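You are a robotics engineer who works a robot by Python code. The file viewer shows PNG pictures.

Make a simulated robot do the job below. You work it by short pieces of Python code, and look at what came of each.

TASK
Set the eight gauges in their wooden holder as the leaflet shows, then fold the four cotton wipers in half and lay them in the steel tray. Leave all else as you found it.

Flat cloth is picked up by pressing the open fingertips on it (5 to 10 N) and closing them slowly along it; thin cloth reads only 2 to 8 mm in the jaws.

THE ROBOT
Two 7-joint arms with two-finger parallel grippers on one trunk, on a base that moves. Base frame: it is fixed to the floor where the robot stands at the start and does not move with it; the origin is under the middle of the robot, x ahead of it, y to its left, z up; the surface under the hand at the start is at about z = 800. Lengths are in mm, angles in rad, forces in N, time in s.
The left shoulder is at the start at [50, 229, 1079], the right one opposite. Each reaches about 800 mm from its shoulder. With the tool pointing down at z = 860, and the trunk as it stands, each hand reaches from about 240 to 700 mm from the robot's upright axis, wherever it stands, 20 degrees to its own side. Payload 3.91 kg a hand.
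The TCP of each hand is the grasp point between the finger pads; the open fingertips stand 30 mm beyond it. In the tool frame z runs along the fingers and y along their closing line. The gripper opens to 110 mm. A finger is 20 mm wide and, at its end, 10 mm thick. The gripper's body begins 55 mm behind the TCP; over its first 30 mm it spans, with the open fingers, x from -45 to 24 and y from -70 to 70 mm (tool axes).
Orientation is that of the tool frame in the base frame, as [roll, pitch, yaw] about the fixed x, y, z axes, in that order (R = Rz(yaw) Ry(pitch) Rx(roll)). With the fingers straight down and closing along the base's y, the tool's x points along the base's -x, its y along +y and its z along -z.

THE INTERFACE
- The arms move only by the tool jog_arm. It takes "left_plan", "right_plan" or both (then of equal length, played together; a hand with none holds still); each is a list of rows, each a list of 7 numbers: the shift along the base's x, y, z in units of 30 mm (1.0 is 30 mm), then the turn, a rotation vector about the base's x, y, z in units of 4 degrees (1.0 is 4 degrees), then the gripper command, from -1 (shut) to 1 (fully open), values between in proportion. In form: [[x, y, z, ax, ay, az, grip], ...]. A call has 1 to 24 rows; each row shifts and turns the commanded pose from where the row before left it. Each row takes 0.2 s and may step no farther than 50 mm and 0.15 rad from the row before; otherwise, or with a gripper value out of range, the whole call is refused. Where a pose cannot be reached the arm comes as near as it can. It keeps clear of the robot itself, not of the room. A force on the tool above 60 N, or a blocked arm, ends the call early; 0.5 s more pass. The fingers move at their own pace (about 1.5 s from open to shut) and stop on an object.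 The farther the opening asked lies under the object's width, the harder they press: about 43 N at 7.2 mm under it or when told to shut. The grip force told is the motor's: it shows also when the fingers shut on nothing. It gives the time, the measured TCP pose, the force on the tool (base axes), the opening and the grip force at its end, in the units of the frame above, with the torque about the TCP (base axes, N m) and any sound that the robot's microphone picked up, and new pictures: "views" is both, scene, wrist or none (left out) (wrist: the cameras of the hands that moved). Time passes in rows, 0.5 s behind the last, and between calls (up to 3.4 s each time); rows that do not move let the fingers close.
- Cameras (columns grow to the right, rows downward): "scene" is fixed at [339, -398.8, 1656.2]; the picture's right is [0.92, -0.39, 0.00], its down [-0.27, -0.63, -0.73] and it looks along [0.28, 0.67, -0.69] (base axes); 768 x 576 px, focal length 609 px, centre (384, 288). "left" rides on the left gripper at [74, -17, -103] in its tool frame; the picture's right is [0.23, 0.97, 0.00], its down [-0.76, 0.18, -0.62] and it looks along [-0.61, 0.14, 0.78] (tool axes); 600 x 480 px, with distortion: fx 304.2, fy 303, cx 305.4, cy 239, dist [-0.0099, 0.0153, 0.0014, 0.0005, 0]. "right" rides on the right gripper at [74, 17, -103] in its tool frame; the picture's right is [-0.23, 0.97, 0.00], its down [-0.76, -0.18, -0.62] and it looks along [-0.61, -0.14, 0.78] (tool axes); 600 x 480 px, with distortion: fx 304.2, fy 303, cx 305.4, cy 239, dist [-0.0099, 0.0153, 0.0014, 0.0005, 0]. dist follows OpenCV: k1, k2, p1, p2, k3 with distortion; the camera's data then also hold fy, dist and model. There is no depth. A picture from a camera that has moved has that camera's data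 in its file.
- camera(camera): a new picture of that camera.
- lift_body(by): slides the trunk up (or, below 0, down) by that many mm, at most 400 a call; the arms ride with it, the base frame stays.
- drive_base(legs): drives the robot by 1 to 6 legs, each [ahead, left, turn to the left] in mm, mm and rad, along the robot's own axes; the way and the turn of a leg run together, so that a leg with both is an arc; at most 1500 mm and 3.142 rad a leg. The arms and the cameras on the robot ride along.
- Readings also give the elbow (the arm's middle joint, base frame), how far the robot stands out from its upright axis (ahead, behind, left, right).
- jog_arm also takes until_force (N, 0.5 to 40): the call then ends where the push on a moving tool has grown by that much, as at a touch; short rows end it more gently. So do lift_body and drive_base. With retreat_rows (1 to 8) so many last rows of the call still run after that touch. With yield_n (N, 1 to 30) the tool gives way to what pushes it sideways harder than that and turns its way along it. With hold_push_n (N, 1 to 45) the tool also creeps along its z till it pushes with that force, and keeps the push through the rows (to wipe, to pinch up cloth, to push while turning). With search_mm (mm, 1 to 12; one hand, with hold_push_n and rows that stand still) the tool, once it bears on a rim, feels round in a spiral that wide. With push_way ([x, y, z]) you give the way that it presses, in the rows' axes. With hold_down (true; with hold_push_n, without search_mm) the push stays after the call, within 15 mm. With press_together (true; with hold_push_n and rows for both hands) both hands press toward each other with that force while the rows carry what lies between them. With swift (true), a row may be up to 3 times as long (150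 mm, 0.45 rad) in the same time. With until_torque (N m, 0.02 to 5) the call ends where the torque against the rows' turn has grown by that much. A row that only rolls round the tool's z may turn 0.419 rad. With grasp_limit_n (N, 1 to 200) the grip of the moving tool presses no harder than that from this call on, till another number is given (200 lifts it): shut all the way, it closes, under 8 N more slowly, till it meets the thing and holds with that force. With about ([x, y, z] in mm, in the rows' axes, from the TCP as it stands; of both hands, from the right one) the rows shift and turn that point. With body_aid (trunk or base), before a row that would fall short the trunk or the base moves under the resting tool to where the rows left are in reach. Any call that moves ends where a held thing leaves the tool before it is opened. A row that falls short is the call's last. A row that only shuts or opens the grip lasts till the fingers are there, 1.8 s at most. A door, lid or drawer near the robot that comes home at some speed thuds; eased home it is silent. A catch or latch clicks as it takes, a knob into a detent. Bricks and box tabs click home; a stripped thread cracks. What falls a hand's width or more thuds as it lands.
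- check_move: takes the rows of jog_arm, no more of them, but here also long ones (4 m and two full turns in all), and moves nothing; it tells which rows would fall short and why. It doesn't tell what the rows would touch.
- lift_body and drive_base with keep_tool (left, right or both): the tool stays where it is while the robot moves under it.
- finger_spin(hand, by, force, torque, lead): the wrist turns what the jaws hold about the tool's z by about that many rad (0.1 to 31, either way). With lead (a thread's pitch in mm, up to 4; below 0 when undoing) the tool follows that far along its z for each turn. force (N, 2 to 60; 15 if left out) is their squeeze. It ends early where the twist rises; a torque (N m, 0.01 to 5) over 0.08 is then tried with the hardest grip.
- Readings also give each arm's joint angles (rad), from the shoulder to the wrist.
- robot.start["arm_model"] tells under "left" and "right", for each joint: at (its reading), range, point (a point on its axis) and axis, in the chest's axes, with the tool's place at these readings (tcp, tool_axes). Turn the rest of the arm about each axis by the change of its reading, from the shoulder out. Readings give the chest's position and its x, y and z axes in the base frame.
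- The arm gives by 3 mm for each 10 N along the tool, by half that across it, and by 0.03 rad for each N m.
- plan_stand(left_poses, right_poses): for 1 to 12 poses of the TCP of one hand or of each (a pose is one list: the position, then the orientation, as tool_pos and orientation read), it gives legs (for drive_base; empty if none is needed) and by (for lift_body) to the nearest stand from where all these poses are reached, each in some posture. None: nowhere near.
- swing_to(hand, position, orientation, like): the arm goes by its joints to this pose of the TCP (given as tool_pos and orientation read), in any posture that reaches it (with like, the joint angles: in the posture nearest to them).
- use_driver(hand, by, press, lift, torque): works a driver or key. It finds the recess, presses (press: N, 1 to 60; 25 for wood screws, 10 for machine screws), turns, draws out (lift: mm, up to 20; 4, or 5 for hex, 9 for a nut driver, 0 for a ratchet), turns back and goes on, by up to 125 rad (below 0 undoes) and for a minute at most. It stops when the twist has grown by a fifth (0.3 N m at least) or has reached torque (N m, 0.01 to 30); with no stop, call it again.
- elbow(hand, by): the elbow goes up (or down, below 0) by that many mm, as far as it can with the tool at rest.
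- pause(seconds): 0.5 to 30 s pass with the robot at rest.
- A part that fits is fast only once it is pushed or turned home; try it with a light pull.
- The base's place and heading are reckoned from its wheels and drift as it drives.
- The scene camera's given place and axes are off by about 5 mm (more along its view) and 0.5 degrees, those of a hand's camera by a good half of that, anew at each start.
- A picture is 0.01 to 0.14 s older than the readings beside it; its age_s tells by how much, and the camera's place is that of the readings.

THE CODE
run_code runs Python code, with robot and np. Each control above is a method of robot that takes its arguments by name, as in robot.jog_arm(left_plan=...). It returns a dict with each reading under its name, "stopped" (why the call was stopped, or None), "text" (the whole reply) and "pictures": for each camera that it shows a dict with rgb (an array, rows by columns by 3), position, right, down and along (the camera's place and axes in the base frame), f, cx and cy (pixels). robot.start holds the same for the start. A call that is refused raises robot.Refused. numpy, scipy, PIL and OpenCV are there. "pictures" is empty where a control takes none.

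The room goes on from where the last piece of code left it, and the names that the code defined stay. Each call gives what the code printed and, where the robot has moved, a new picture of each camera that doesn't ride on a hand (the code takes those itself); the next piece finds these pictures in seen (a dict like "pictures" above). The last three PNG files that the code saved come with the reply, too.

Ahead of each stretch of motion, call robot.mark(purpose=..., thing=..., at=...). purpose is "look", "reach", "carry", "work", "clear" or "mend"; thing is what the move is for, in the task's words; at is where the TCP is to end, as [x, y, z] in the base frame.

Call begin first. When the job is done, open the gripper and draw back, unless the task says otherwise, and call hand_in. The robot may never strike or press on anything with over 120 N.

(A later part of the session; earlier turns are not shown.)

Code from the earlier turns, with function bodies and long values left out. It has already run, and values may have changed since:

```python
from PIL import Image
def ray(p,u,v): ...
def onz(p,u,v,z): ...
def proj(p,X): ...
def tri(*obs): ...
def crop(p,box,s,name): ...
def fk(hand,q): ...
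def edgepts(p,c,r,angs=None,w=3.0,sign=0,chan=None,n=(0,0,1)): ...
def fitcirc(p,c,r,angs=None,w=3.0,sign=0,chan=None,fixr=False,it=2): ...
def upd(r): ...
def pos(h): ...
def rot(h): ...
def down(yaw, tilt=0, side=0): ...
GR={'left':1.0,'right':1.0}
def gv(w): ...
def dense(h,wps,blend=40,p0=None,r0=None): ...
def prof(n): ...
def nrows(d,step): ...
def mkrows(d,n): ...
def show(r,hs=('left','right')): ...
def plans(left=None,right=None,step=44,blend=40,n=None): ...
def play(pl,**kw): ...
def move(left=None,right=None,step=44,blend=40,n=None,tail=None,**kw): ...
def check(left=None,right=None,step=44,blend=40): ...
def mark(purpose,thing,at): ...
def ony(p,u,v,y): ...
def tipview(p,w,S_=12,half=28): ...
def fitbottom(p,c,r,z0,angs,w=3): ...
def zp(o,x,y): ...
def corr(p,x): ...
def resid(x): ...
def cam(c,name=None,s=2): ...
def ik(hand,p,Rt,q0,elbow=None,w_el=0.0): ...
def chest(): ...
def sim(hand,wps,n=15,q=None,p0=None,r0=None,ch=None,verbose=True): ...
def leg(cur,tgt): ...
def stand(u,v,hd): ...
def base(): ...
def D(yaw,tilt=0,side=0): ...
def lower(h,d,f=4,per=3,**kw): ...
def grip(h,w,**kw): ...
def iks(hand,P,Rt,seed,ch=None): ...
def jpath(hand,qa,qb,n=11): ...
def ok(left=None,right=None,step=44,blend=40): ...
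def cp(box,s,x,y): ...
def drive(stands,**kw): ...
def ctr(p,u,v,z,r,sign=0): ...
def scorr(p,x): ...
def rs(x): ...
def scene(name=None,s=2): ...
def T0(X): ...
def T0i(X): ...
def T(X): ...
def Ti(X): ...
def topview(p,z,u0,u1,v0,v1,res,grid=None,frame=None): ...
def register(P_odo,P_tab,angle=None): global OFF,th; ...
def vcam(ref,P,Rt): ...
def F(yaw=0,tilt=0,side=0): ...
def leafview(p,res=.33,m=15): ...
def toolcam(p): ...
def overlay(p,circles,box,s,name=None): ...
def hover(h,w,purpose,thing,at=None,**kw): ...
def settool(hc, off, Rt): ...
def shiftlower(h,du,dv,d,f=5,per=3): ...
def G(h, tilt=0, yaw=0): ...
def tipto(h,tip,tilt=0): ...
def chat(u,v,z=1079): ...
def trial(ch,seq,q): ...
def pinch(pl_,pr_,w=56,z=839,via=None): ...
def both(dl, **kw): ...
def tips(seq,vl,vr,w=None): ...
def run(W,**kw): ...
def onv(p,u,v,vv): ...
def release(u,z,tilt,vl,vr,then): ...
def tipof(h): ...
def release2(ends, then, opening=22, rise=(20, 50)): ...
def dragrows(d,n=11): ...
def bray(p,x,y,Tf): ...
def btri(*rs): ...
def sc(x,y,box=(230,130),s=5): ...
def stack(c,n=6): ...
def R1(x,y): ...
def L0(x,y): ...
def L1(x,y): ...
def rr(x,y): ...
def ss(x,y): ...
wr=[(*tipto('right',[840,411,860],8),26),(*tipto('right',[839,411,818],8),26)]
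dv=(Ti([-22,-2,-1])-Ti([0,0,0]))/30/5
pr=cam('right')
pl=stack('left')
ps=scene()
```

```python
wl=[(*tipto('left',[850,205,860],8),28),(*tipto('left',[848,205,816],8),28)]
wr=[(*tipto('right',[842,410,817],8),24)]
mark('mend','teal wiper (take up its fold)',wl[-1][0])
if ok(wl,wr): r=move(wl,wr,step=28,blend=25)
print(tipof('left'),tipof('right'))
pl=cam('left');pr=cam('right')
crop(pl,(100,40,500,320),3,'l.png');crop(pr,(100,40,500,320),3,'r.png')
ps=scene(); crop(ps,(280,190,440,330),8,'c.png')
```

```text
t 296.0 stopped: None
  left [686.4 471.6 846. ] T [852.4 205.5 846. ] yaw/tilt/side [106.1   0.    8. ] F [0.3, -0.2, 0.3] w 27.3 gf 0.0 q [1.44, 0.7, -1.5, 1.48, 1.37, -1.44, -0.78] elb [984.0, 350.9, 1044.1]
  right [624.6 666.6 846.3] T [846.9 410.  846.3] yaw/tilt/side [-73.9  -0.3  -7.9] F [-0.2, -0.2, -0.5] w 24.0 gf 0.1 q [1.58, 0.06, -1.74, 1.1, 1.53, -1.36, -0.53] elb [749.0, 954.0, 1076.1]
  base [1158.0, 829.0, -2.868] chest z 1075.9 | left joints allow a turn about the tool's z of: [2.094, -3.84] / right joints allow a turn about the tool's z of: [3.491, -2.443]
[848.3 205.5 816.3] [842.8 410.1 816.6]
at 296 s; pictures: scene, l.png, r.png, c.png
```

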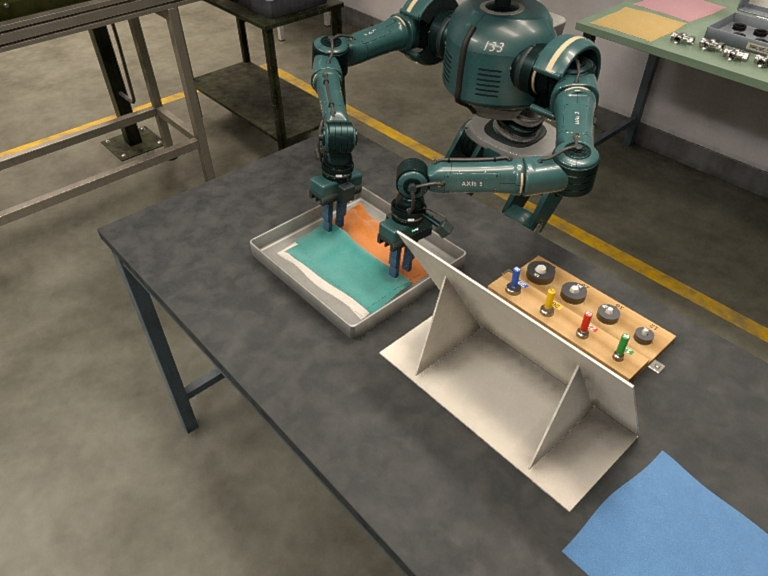

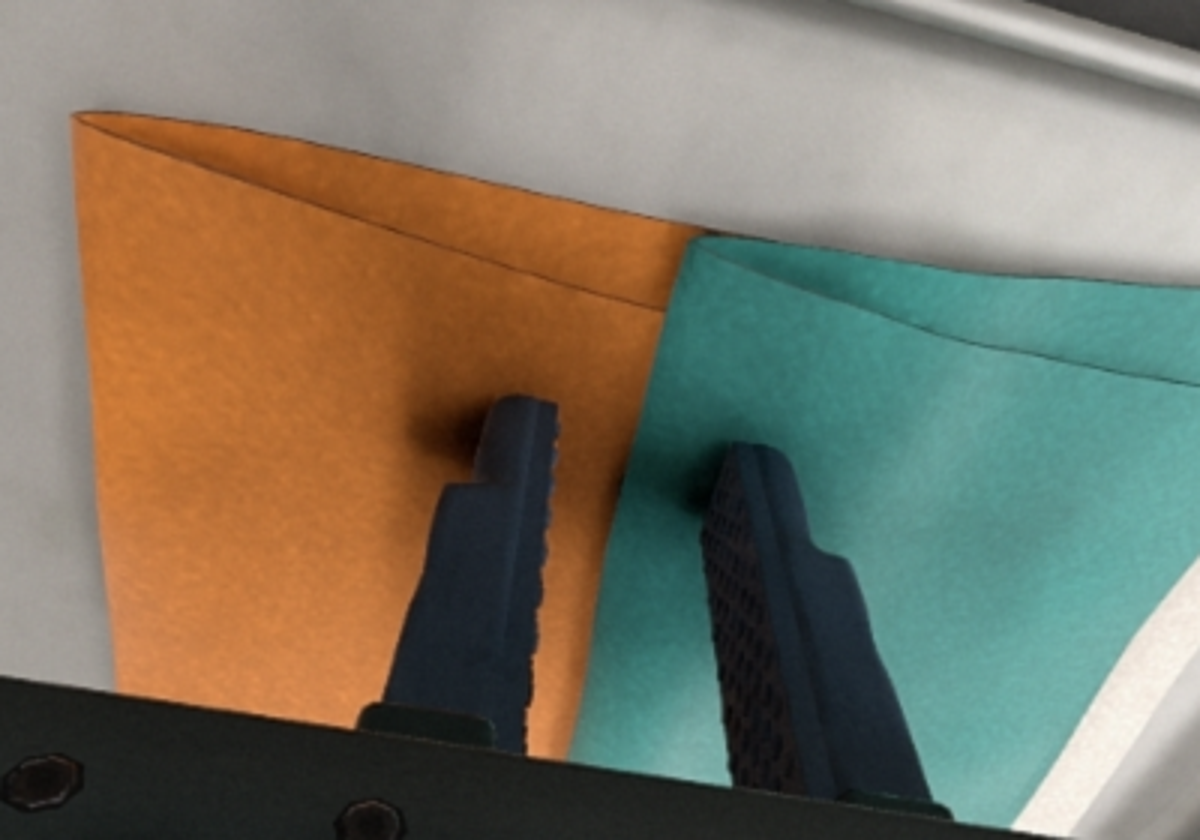

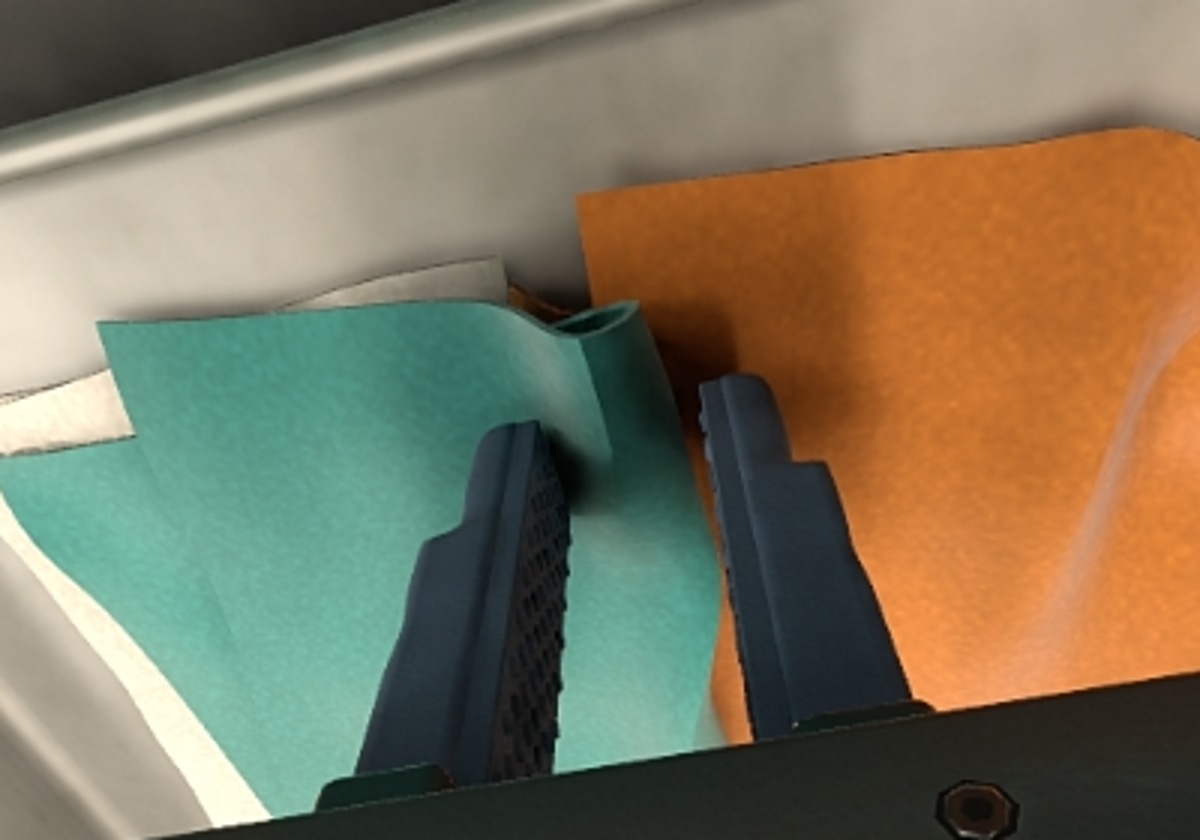

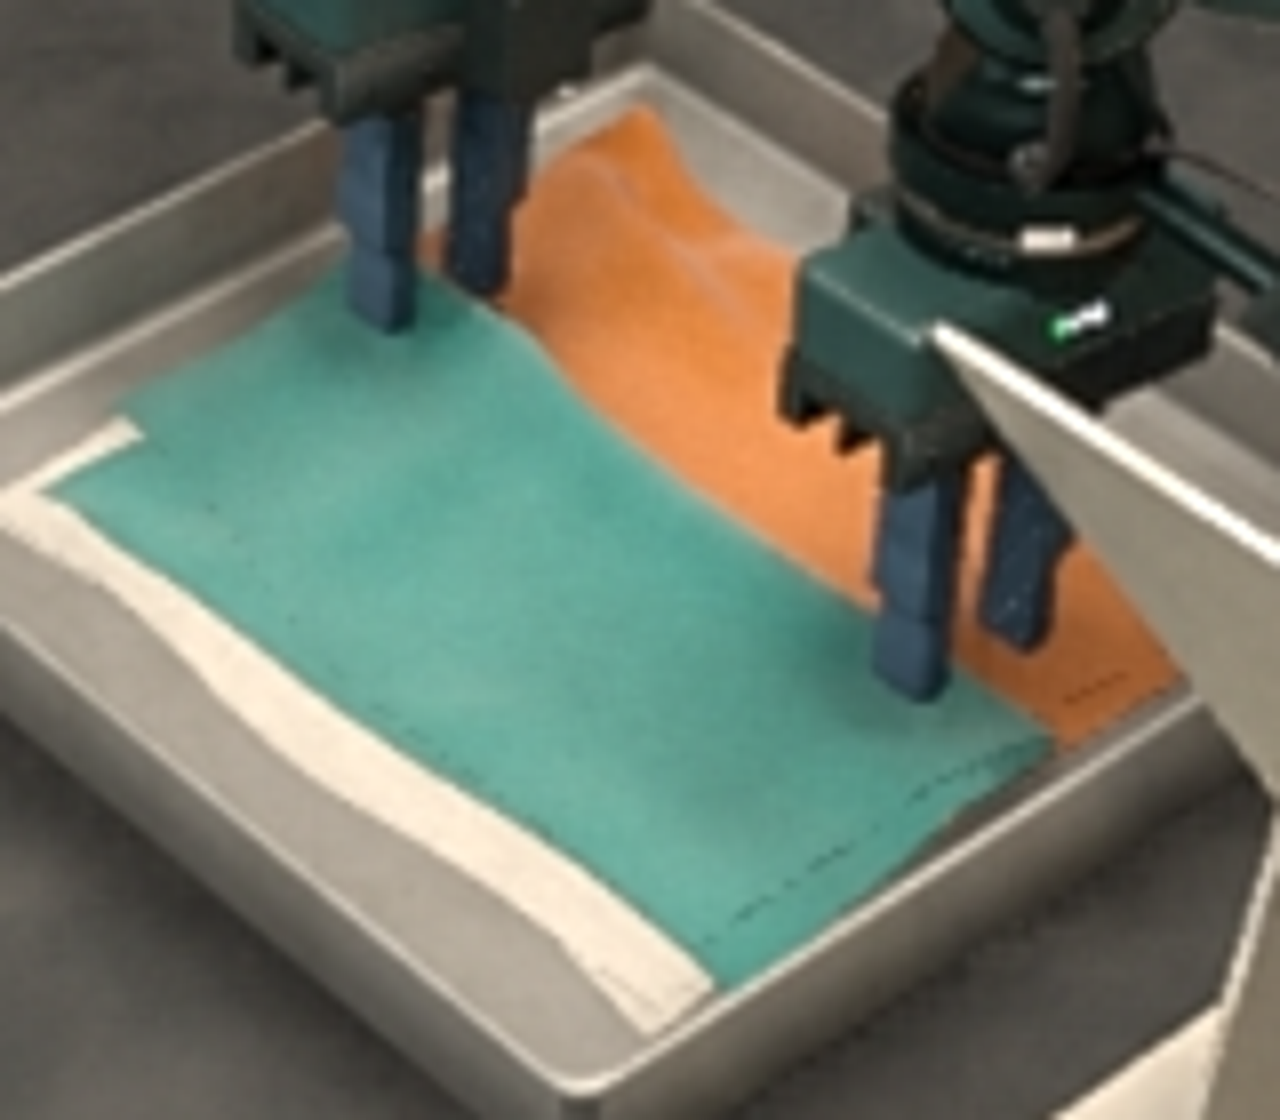

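```python
def closerows(w0,du,dz,n=5):
    dv=(Ti([du,0,dz])-Ti([0,0,0]))/30/n
    return [[*dv,0,0,0,gv(x)] for x in np.linspace(w0,0,n+1)[1:]]+[[0]*6+[-1]]*3
r=play({'left_plan':closerows(27,-12,-1.8),'right_plan':closerows(24,-10,-1)})
pl=cam('left');pr=cam('right')
crop(pl,(100,40,500,320),3,'l.png');crop(pr,(100,40,500,320),3,'r.png')
```

```text
t 297.7 stopped: None
  left [675.1 467.8 844.2] T [840.5 205.  844.2] yaw/tilt/side [106.1   0.1   8. ] F [0.4, 0.0, 0.6] w 0.0 gf 3.9 q [1.44, 0.67, -1.5, 1.42, 1.38, -1.44, -0.81] elb [976.0, 356.9, 1043.0]
  right [615.3 663.  847. ] T [837.  409.1 847. ] yaw/tilt/side [-73.7  -0.1  -8.1] F [0.5, -0.9, 2.4] w 2.4 gf 26.2 q [1.57, 0.04, -1.73, 1.03, 1.53, -1.36, -0.58] elb [751.0, 946.8, 1074.0]
  base [1158.0, 829.0, -2.868] chest z 1075.9 | left joints allow a turn about the tool's z of: [2.094, -3.84] / right joints allow a turn about the tool's z of: [3.491, -2.269]
at 298 s; pictures: scene, l.png, r.png
```

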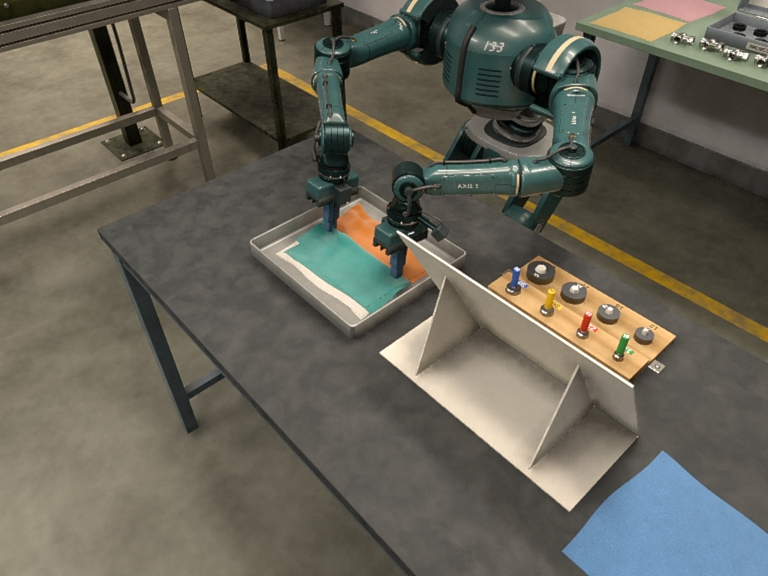

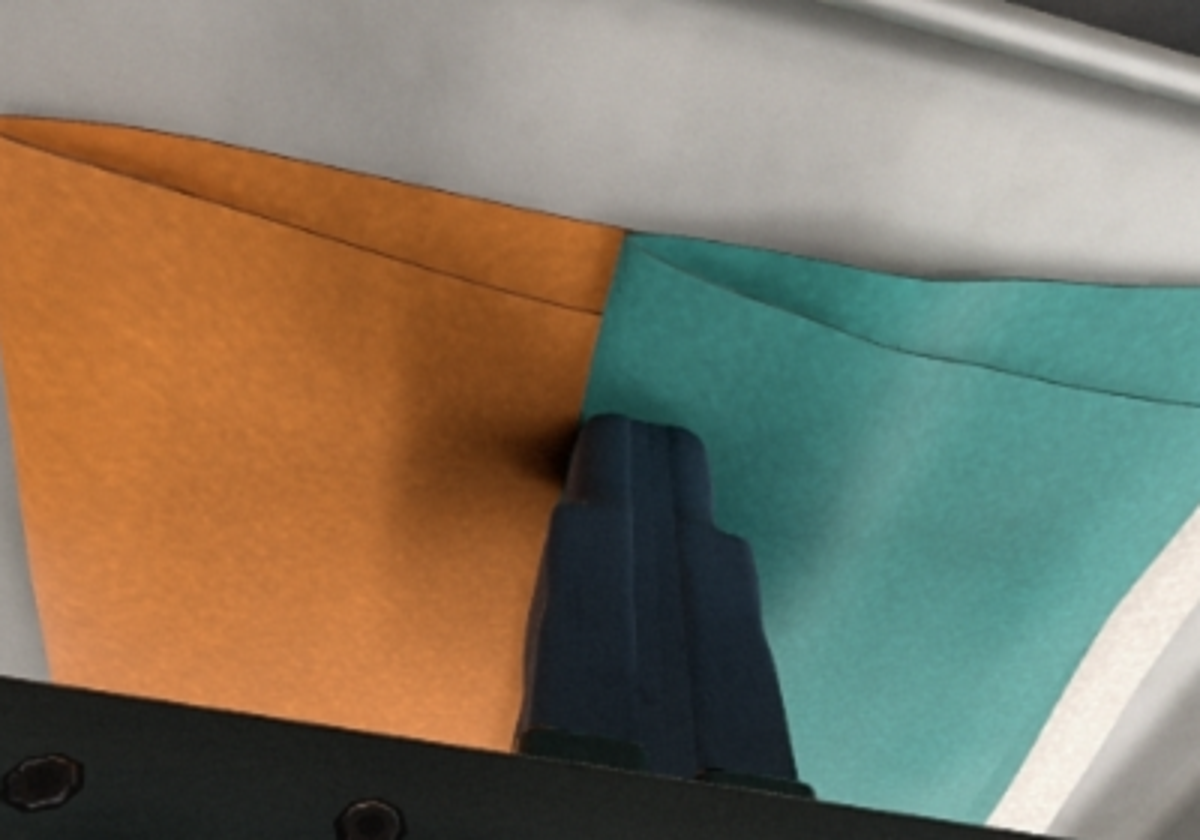

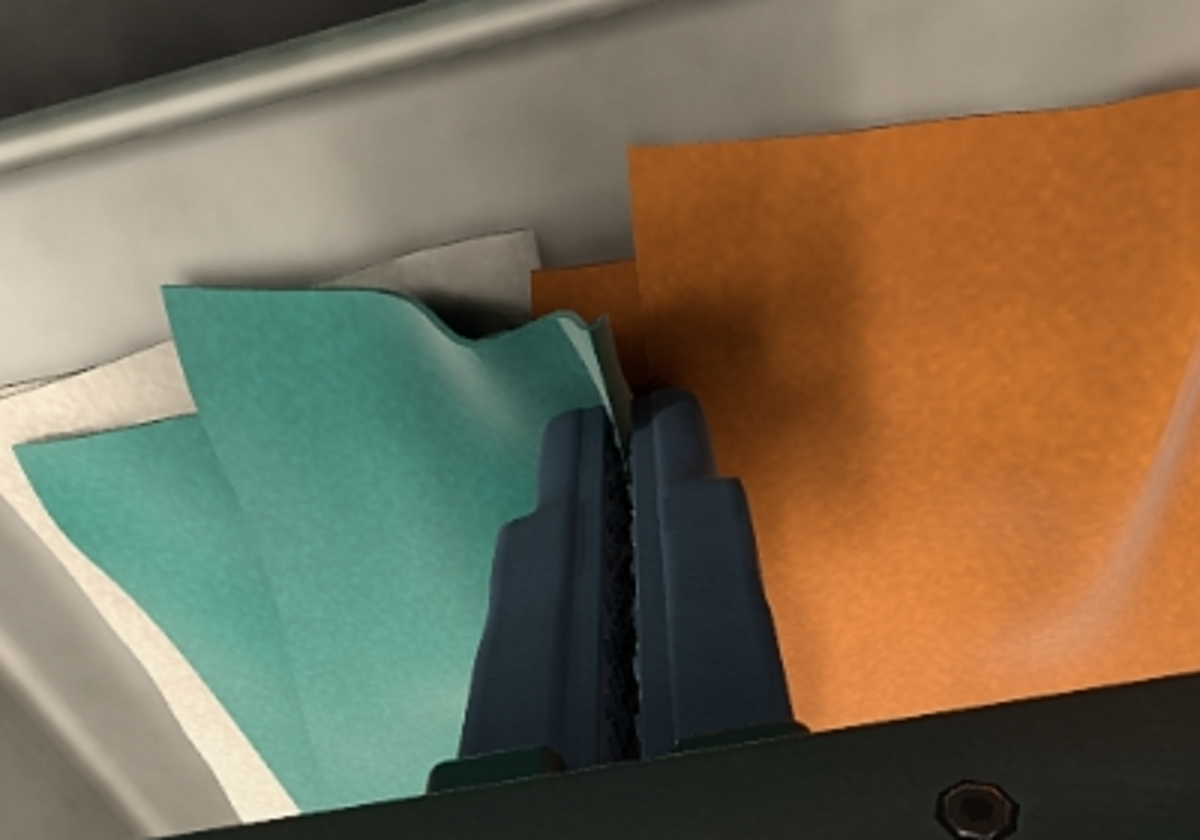

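```python
wl=[(*tipto('left',[838,207,826],8),0),(*tipto('left',[846,250,832],8),34)]
wr=[(*tipto('right',[826,408,835],10),None),(*tipto('right',[812,405,858],14),None)]
mark('mend','teal wiper (take up its fold)',wl[-1][0])
if ok(wl,wr): r=move(wl,wr,step=12,blend=10)
print(tipof('left'),tipof('right'))
pl=cam('left');pr=cam('right')
crop(pl,(100,40,500,320),3,'l.png');crop(pr,(100,40,500,320),3,'r.png')
ps=scene(); crop(ps,(280,190,440,330),8,'c.png')
```

```text
t 299.7 stopped: None
  left [672.  513.4 860.9] T [850.1 249.7 860.9] yaw/tilt/side [106.1   0.    8. ] F [0.2, -0.4, 0.4] w 34.8 gf 0.1 q [1.45, 0.6, -1.49, 1.46, 1.37, -1.49, -0.7] elb [957.8, 372.0, 1049.0]
  right [599.  654.9 885.6] T [819.1 405.8 885.6] yaw/tilt/side [-74.3  -0.  -13.8] F [-0.1, 0.0, -0.5] w 2.4 gf 26.6 q [1.64, 0.04, -1.73, 1.04, 1.5, -1.34, -0.55] elb [752.0, 946.0, 1097.0]
  base [1158.0, 829.0, -2.868] chest z 1078.5 | left joints allow a turn about the tool's z of: [2.269, -4.014] / right joints allow a turn about the tool's z of: [3.491, -2.443]
[846.  249.7 831.2] [811.9 405.9 856.5]
at 300 s; pictures: scene, l.png, r.png, c.png
```

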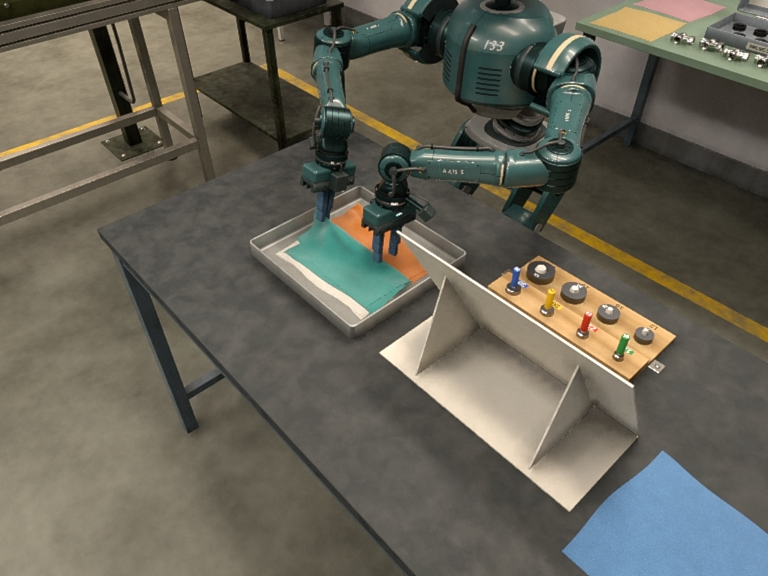

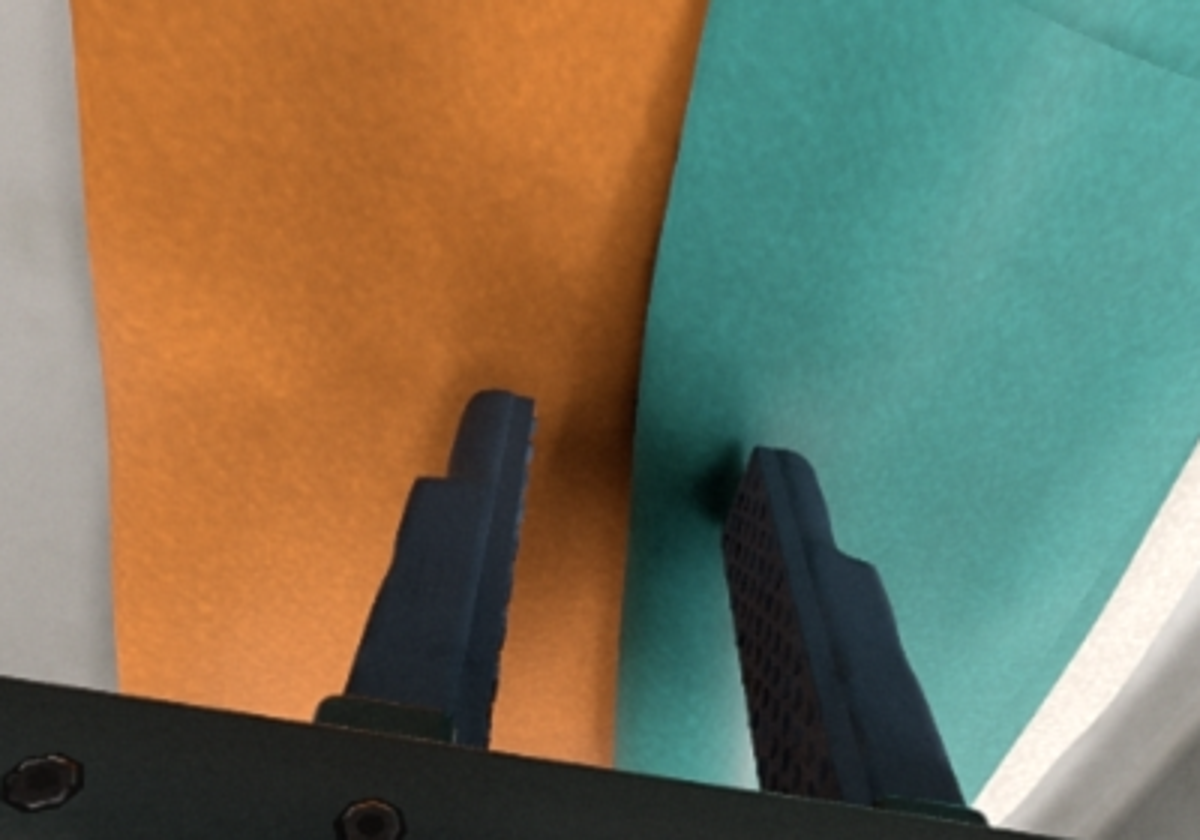

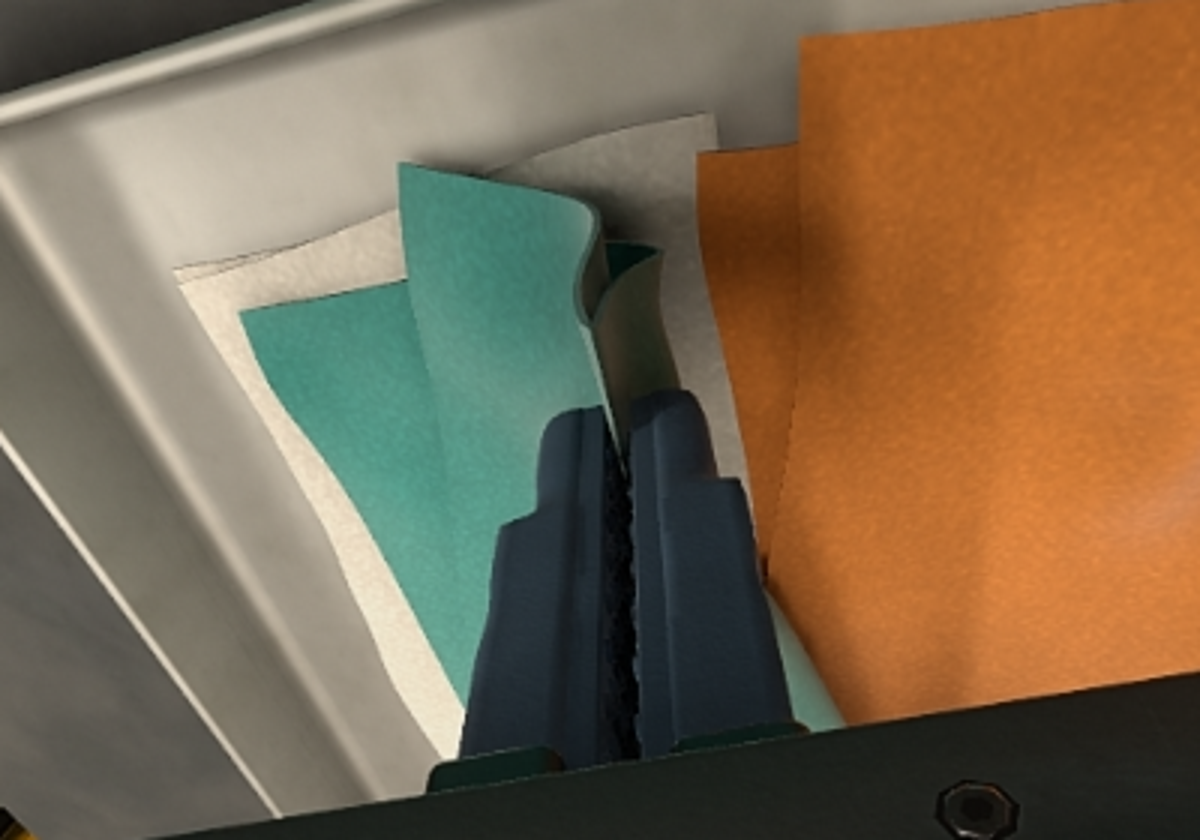

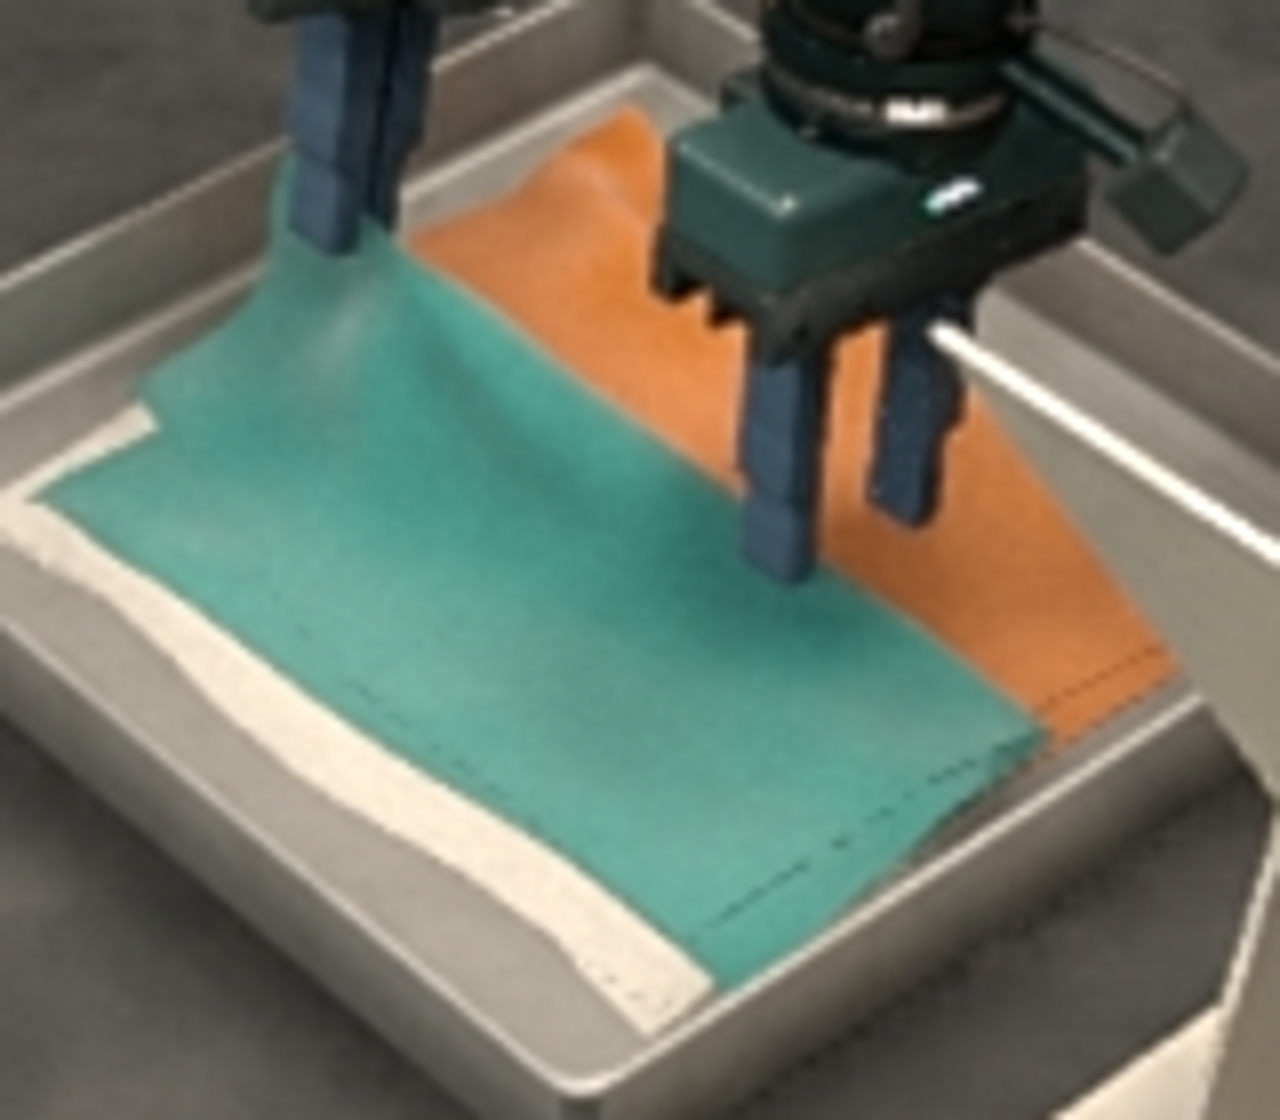

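```python
r=play({'left_plan':closerows(34,-14,-6)})
print(tipof('left'))
pl=cam('left');pr=cam('right')
crop(pl,(100,40,500,320),3,'l.png')
ps=scene(); crop(ps,(280,190,440,330),8,'c.png')
```

```text
t 301.9 stopped: None
  left [658.1 509.8 855.6] T [835.8 250.  855.6] yaw/tilt/side [106.1   0.1   7.8] F [0.2, -0.1, 0.5] w 1.9 gf 26.4 q [1.45, 0.56, -1.48, 1.38, 1.36, -1.48, -0.75] elb [951.2, 379.9, 1046.0]
  base [1158.0, 829.0, -2.868] chest z 1078.5 | left joints allow a turn about the tool's z of: [2.269, -3.84]
[831.7 250.1 825.9]
at 303 s; pictures: scene, l.png, c.png
```

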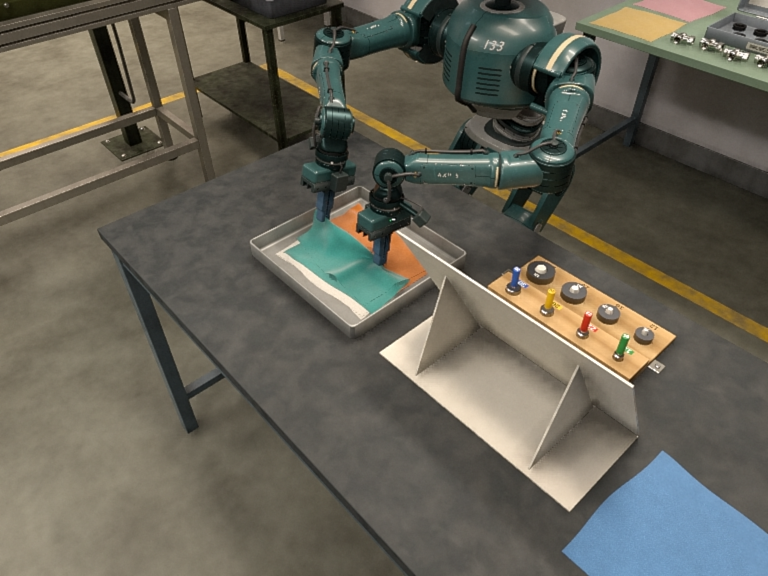

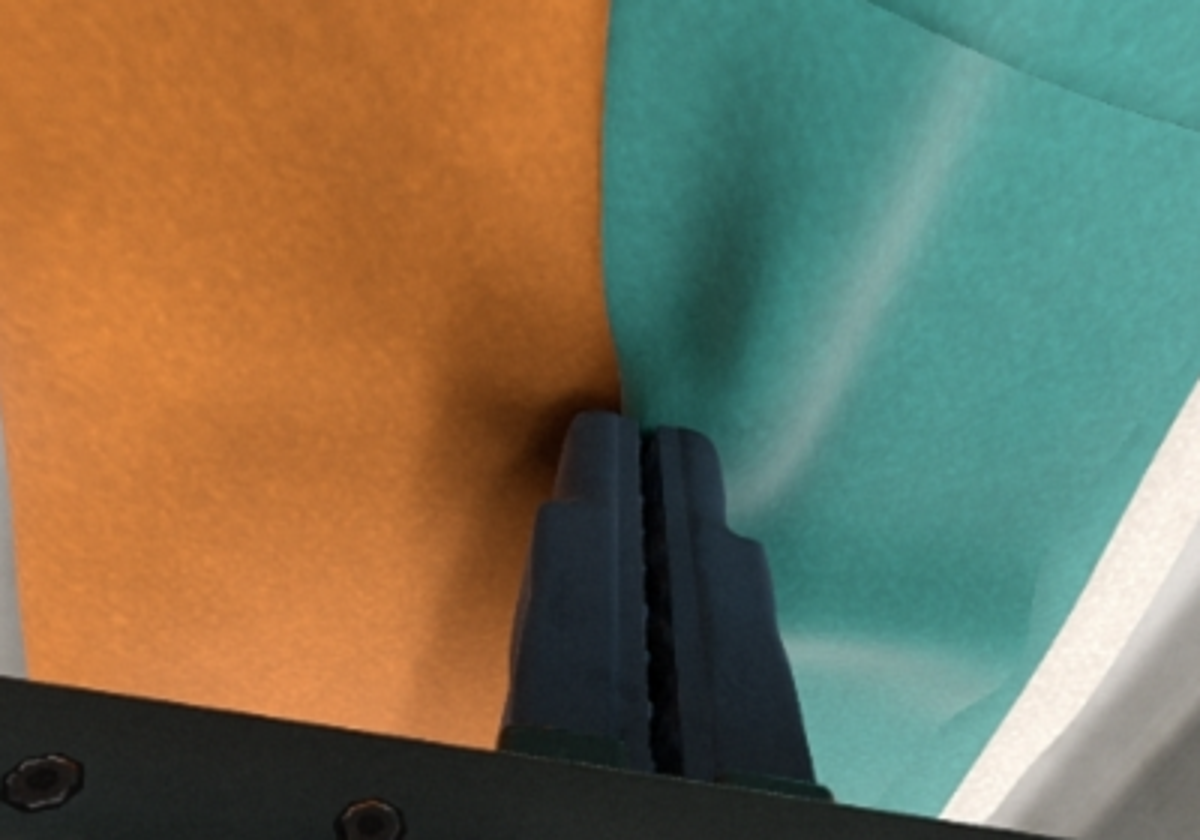

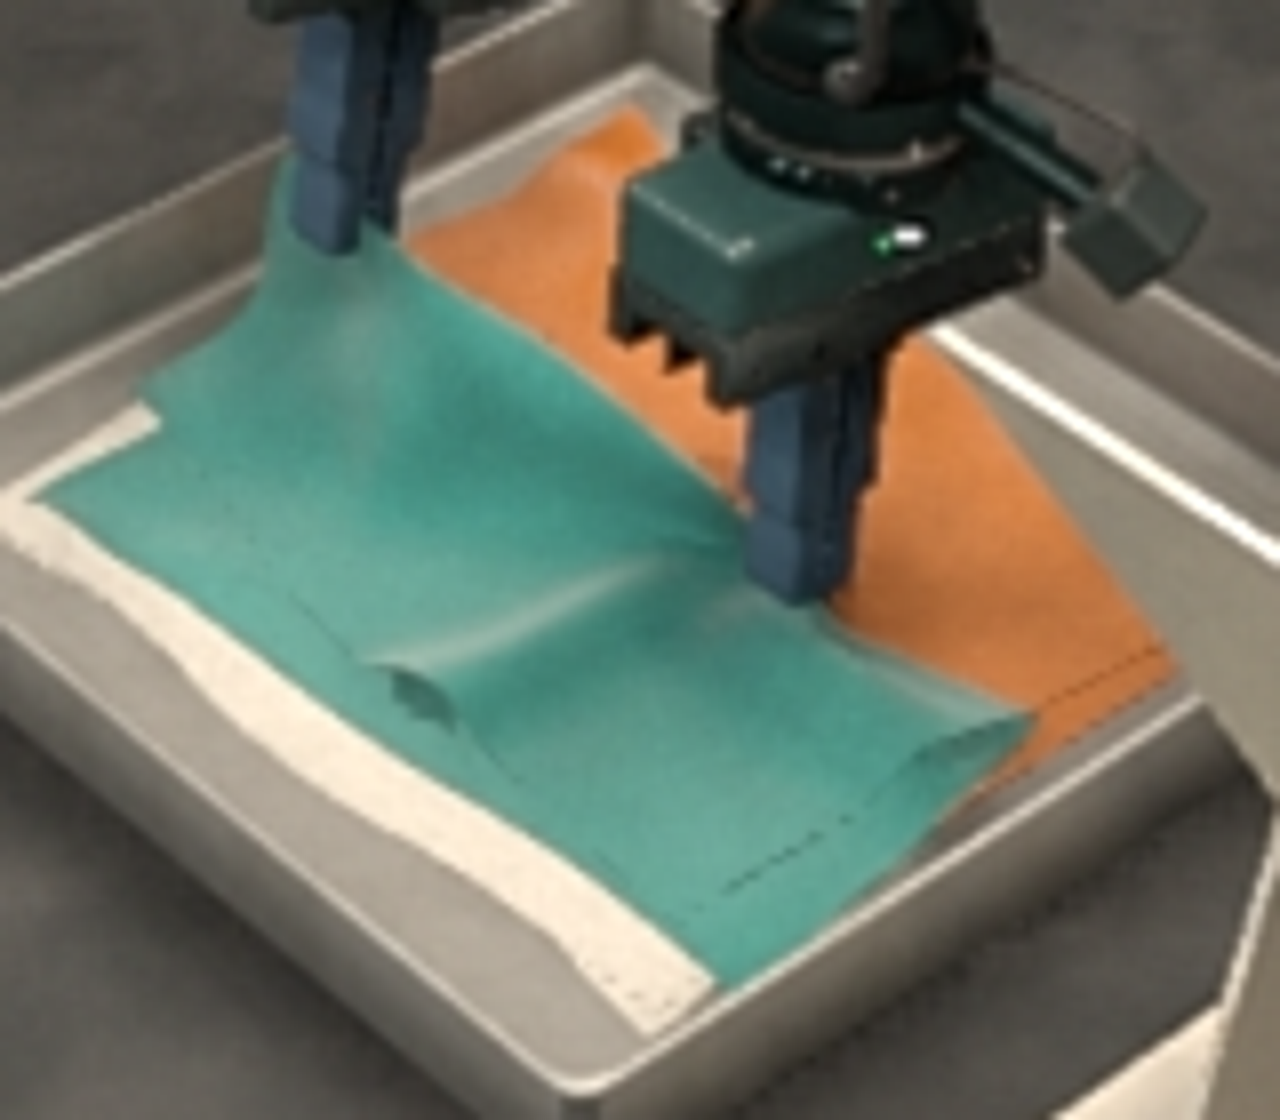

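```python
wl=[(*tipto('left',[812,249,862],14),None),(*tipto('left',[775,248,900],20),None),(*tipto('left',[748,248,918],22),None)]
wr=[(*tipto('right',[797,404,876],16),None),(*tipto('right',[765,404,897],20),None),(*tipto('right',[738,404,904],22),None)]
mark('mend','teal wiper (lift its upper layer)',wl[-1][0])
if ok(wl,wr): r=move(wl,wr,step=13,blend=20)
print(tipof('left'),tipof('right'))
pl=cam('left','l.png');pr=cam('right','r.png')
ps=scene(); crop(ps,(260,170,440,330),7,'c.png')
```

```text
t 305.7 stopped: None
  left [585.2 486.5 945.4] T [759.3 247.8 945.4] yaw/tilt/side [105.9  -0.2  21.9] F [0.4, 0.0, 0.1] w 1.9 gf 26.2 q [1.59, 0.48, -1.45, 1.19, 1.29, -1.4, -0.85] elb [932.1, 399.0, 1085.9]
  right [532.  633.5 931.9] T [748.8 403.8 931.9] yaw/tilt/side [-73.8  -0.1 -22. ] F [-0.1, 0.0, -0.5] w 2.4 gf 26.1 q [1.67, -0.12, -1.71, 0.66, 1.48, -1.28, -0.78] elb [769.9, 901.0, 1108.1]
  base [1158.0, 829.0, -2.868] chest z 1078.8 | left joints allow a turn about the tool's z of: [2.094, -4.712] / right joints allow a turn about the tool's z of: [3.665, -2.094]
[748.1 247.7 917.6] [737.5 403.8 904.1]
at 306 s; pictures: scene, l.png, r.png, c.png
```

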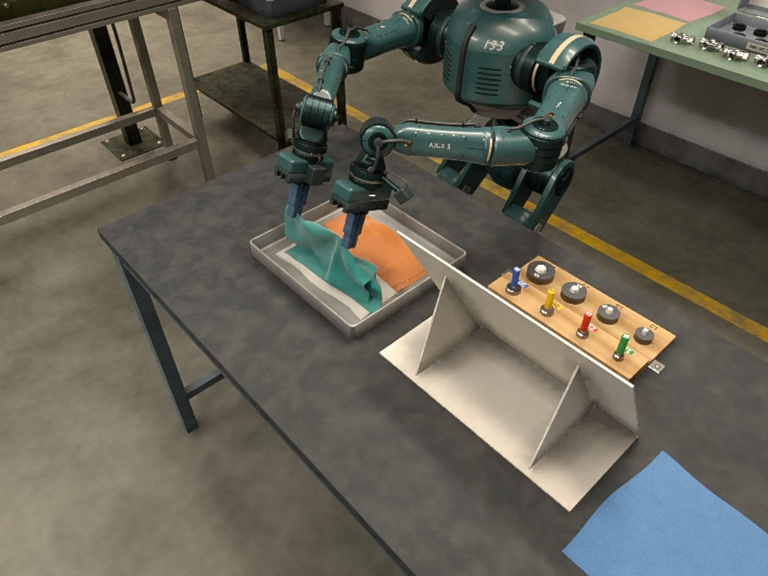

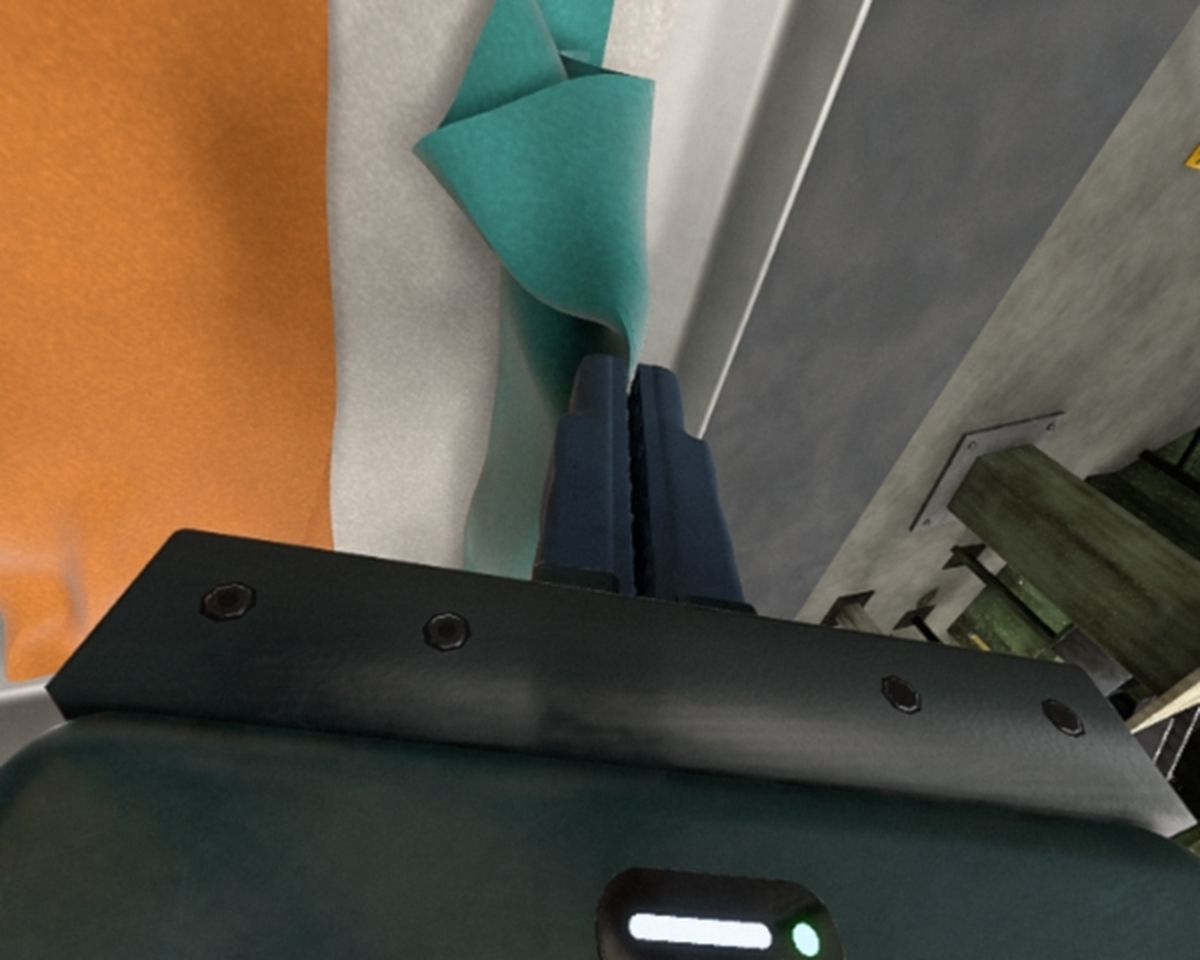

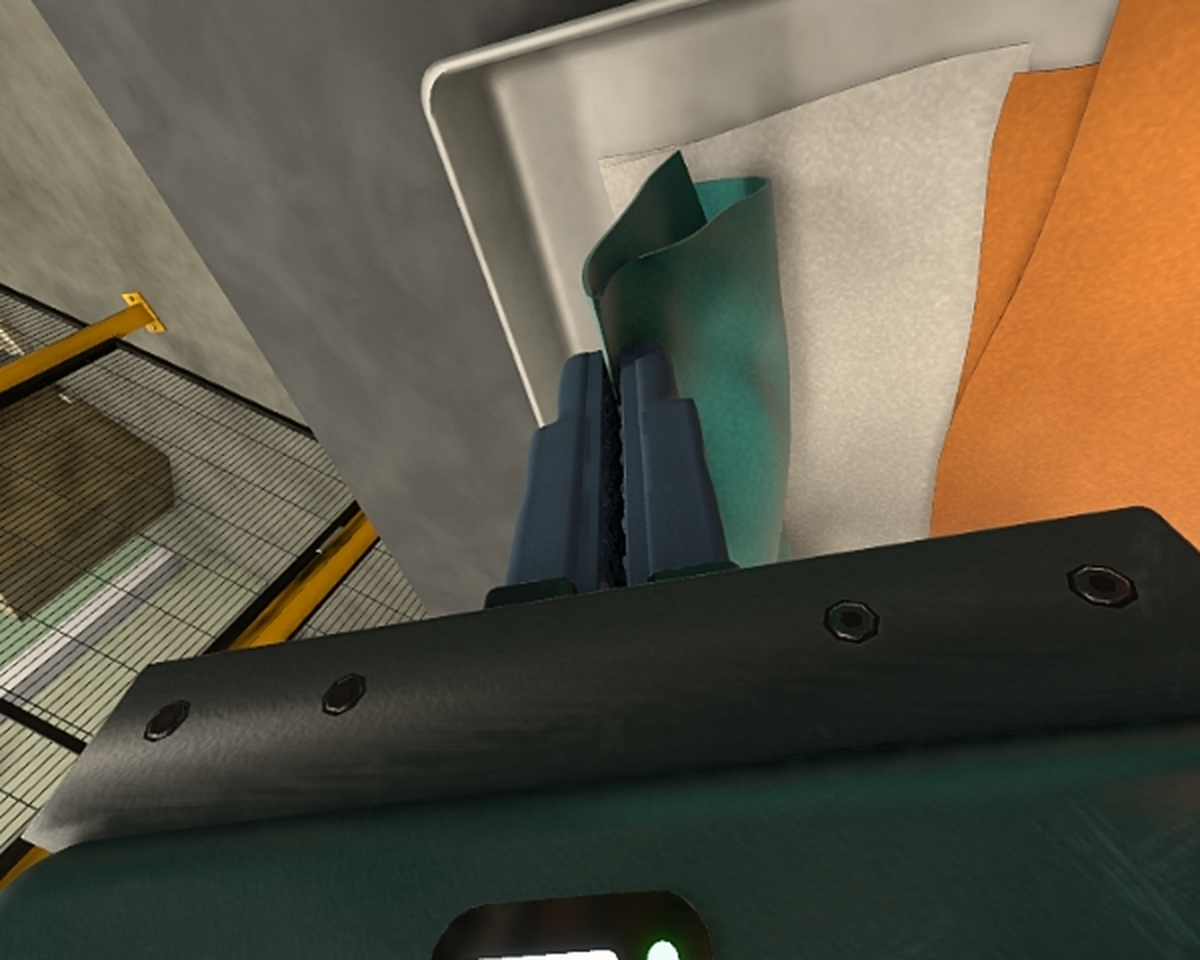

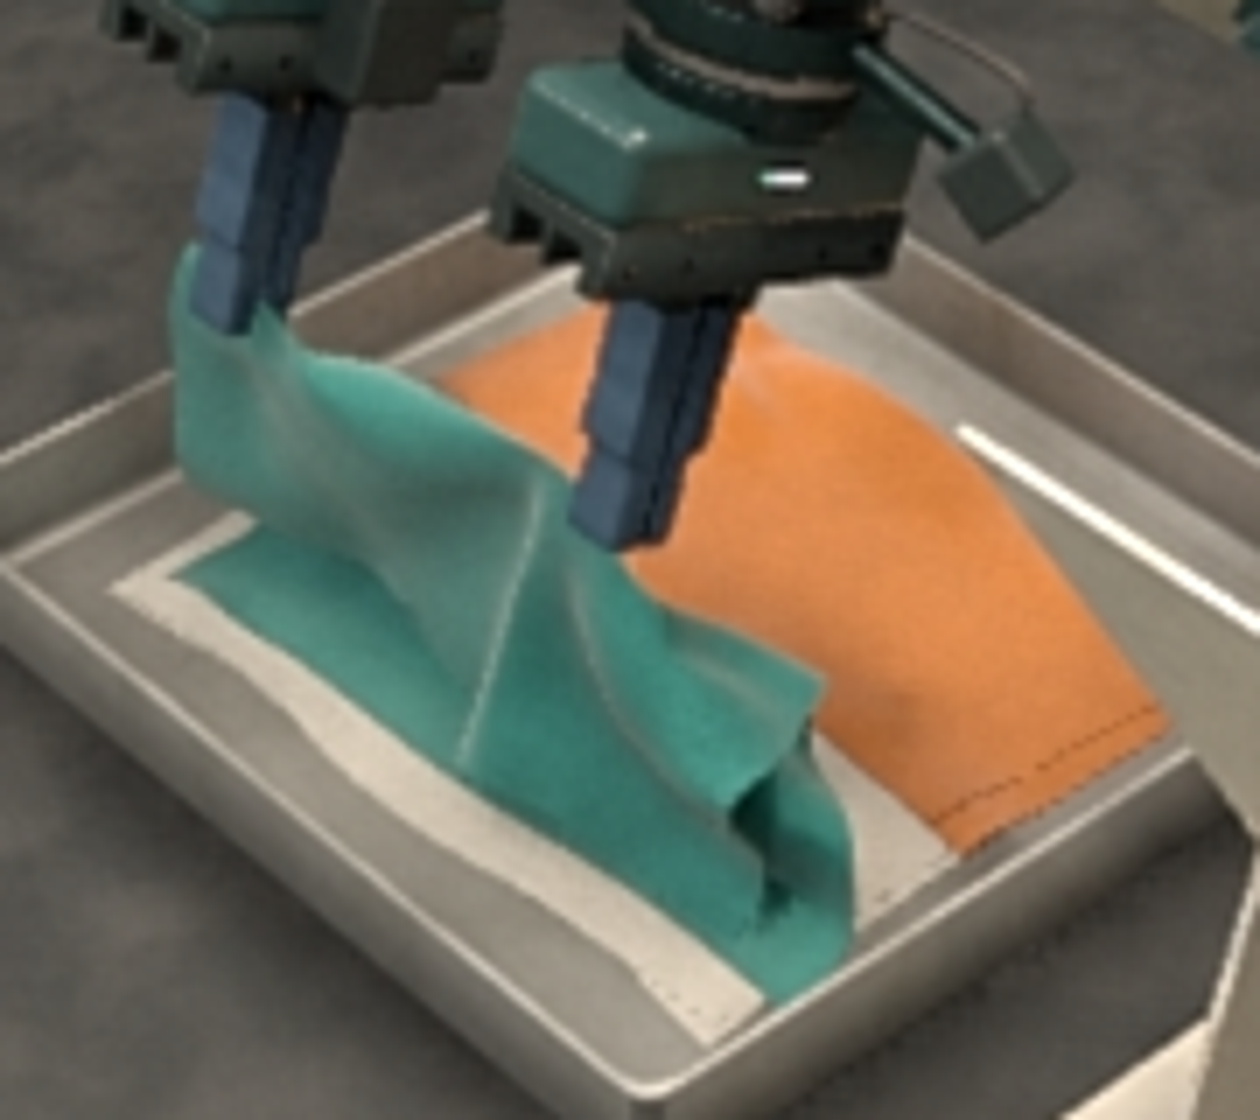

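```python
wl=[(*tipto('left',[752,248,913],22),None),(*tipto('left',[772,249,900],22),None),(*tipto('left',[793,249,881],21),None),(*tipto('left',[815,250,856],20),None),(*tipto('left',[828,250,836],20),None)]
wr=[(*tipto('right',[734,403,888],22),None),(*tipto('right',[744,402,877],20),None),(*tipto('right',[763,402,863],17),None),(*tipto('right',[782,403,846],14),None),(*tipto('right',[792,403,834],12),None)]
mark('mend','teal wiper (lay it again)',wl[-1][0])
if ok(wl,wr): r=move(wl,wr,step=12,blend=8)
print(tipof('left'),tipof('right'))
pl=cam('left','l.png');pr=cam('right','r.png')
ps=scene(); crop(ps,(260,170,440,330),7,'c.png')
```

```text
t 308.6 stopped: None
  left [660.8 510.  864.1] T [838.4 249.5 864.1] yaw/tilt/side [106.    0.1  20.2] F [0.1, -0.2, 0.5] w 1.9 gf 25.7 q [1.44, 0.66, -1.49, 1.6, 1.18, -1.36, -0.6] elb [973.1, 359.0, 1045.7]
  right [579.9 646.2 862.9] T [798.3 402.7 862.9] yaw/tilt/side [-73.8  -0.  -11.9] F [-0.3, -0.2, 0.0] w 2.4 gf 26.7 q [1.57, -0.05, -1.7, 0.82, 1.49, -1.34, -0.69] elb [760.9, 920.0, 1075.1]
  base [1158.0, 829.0, -2.868] chest z 1078.9 | left joints allow a turn about the tool's z of: [2.443, -4.712] / right joints allow a turn about the tool's z of: [3.665, -2.269]
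[828.1 249.6 835.9] [792.1 402.7 833.5]
at 309 s; pictures: scene, l.png, r.png, c.png
```

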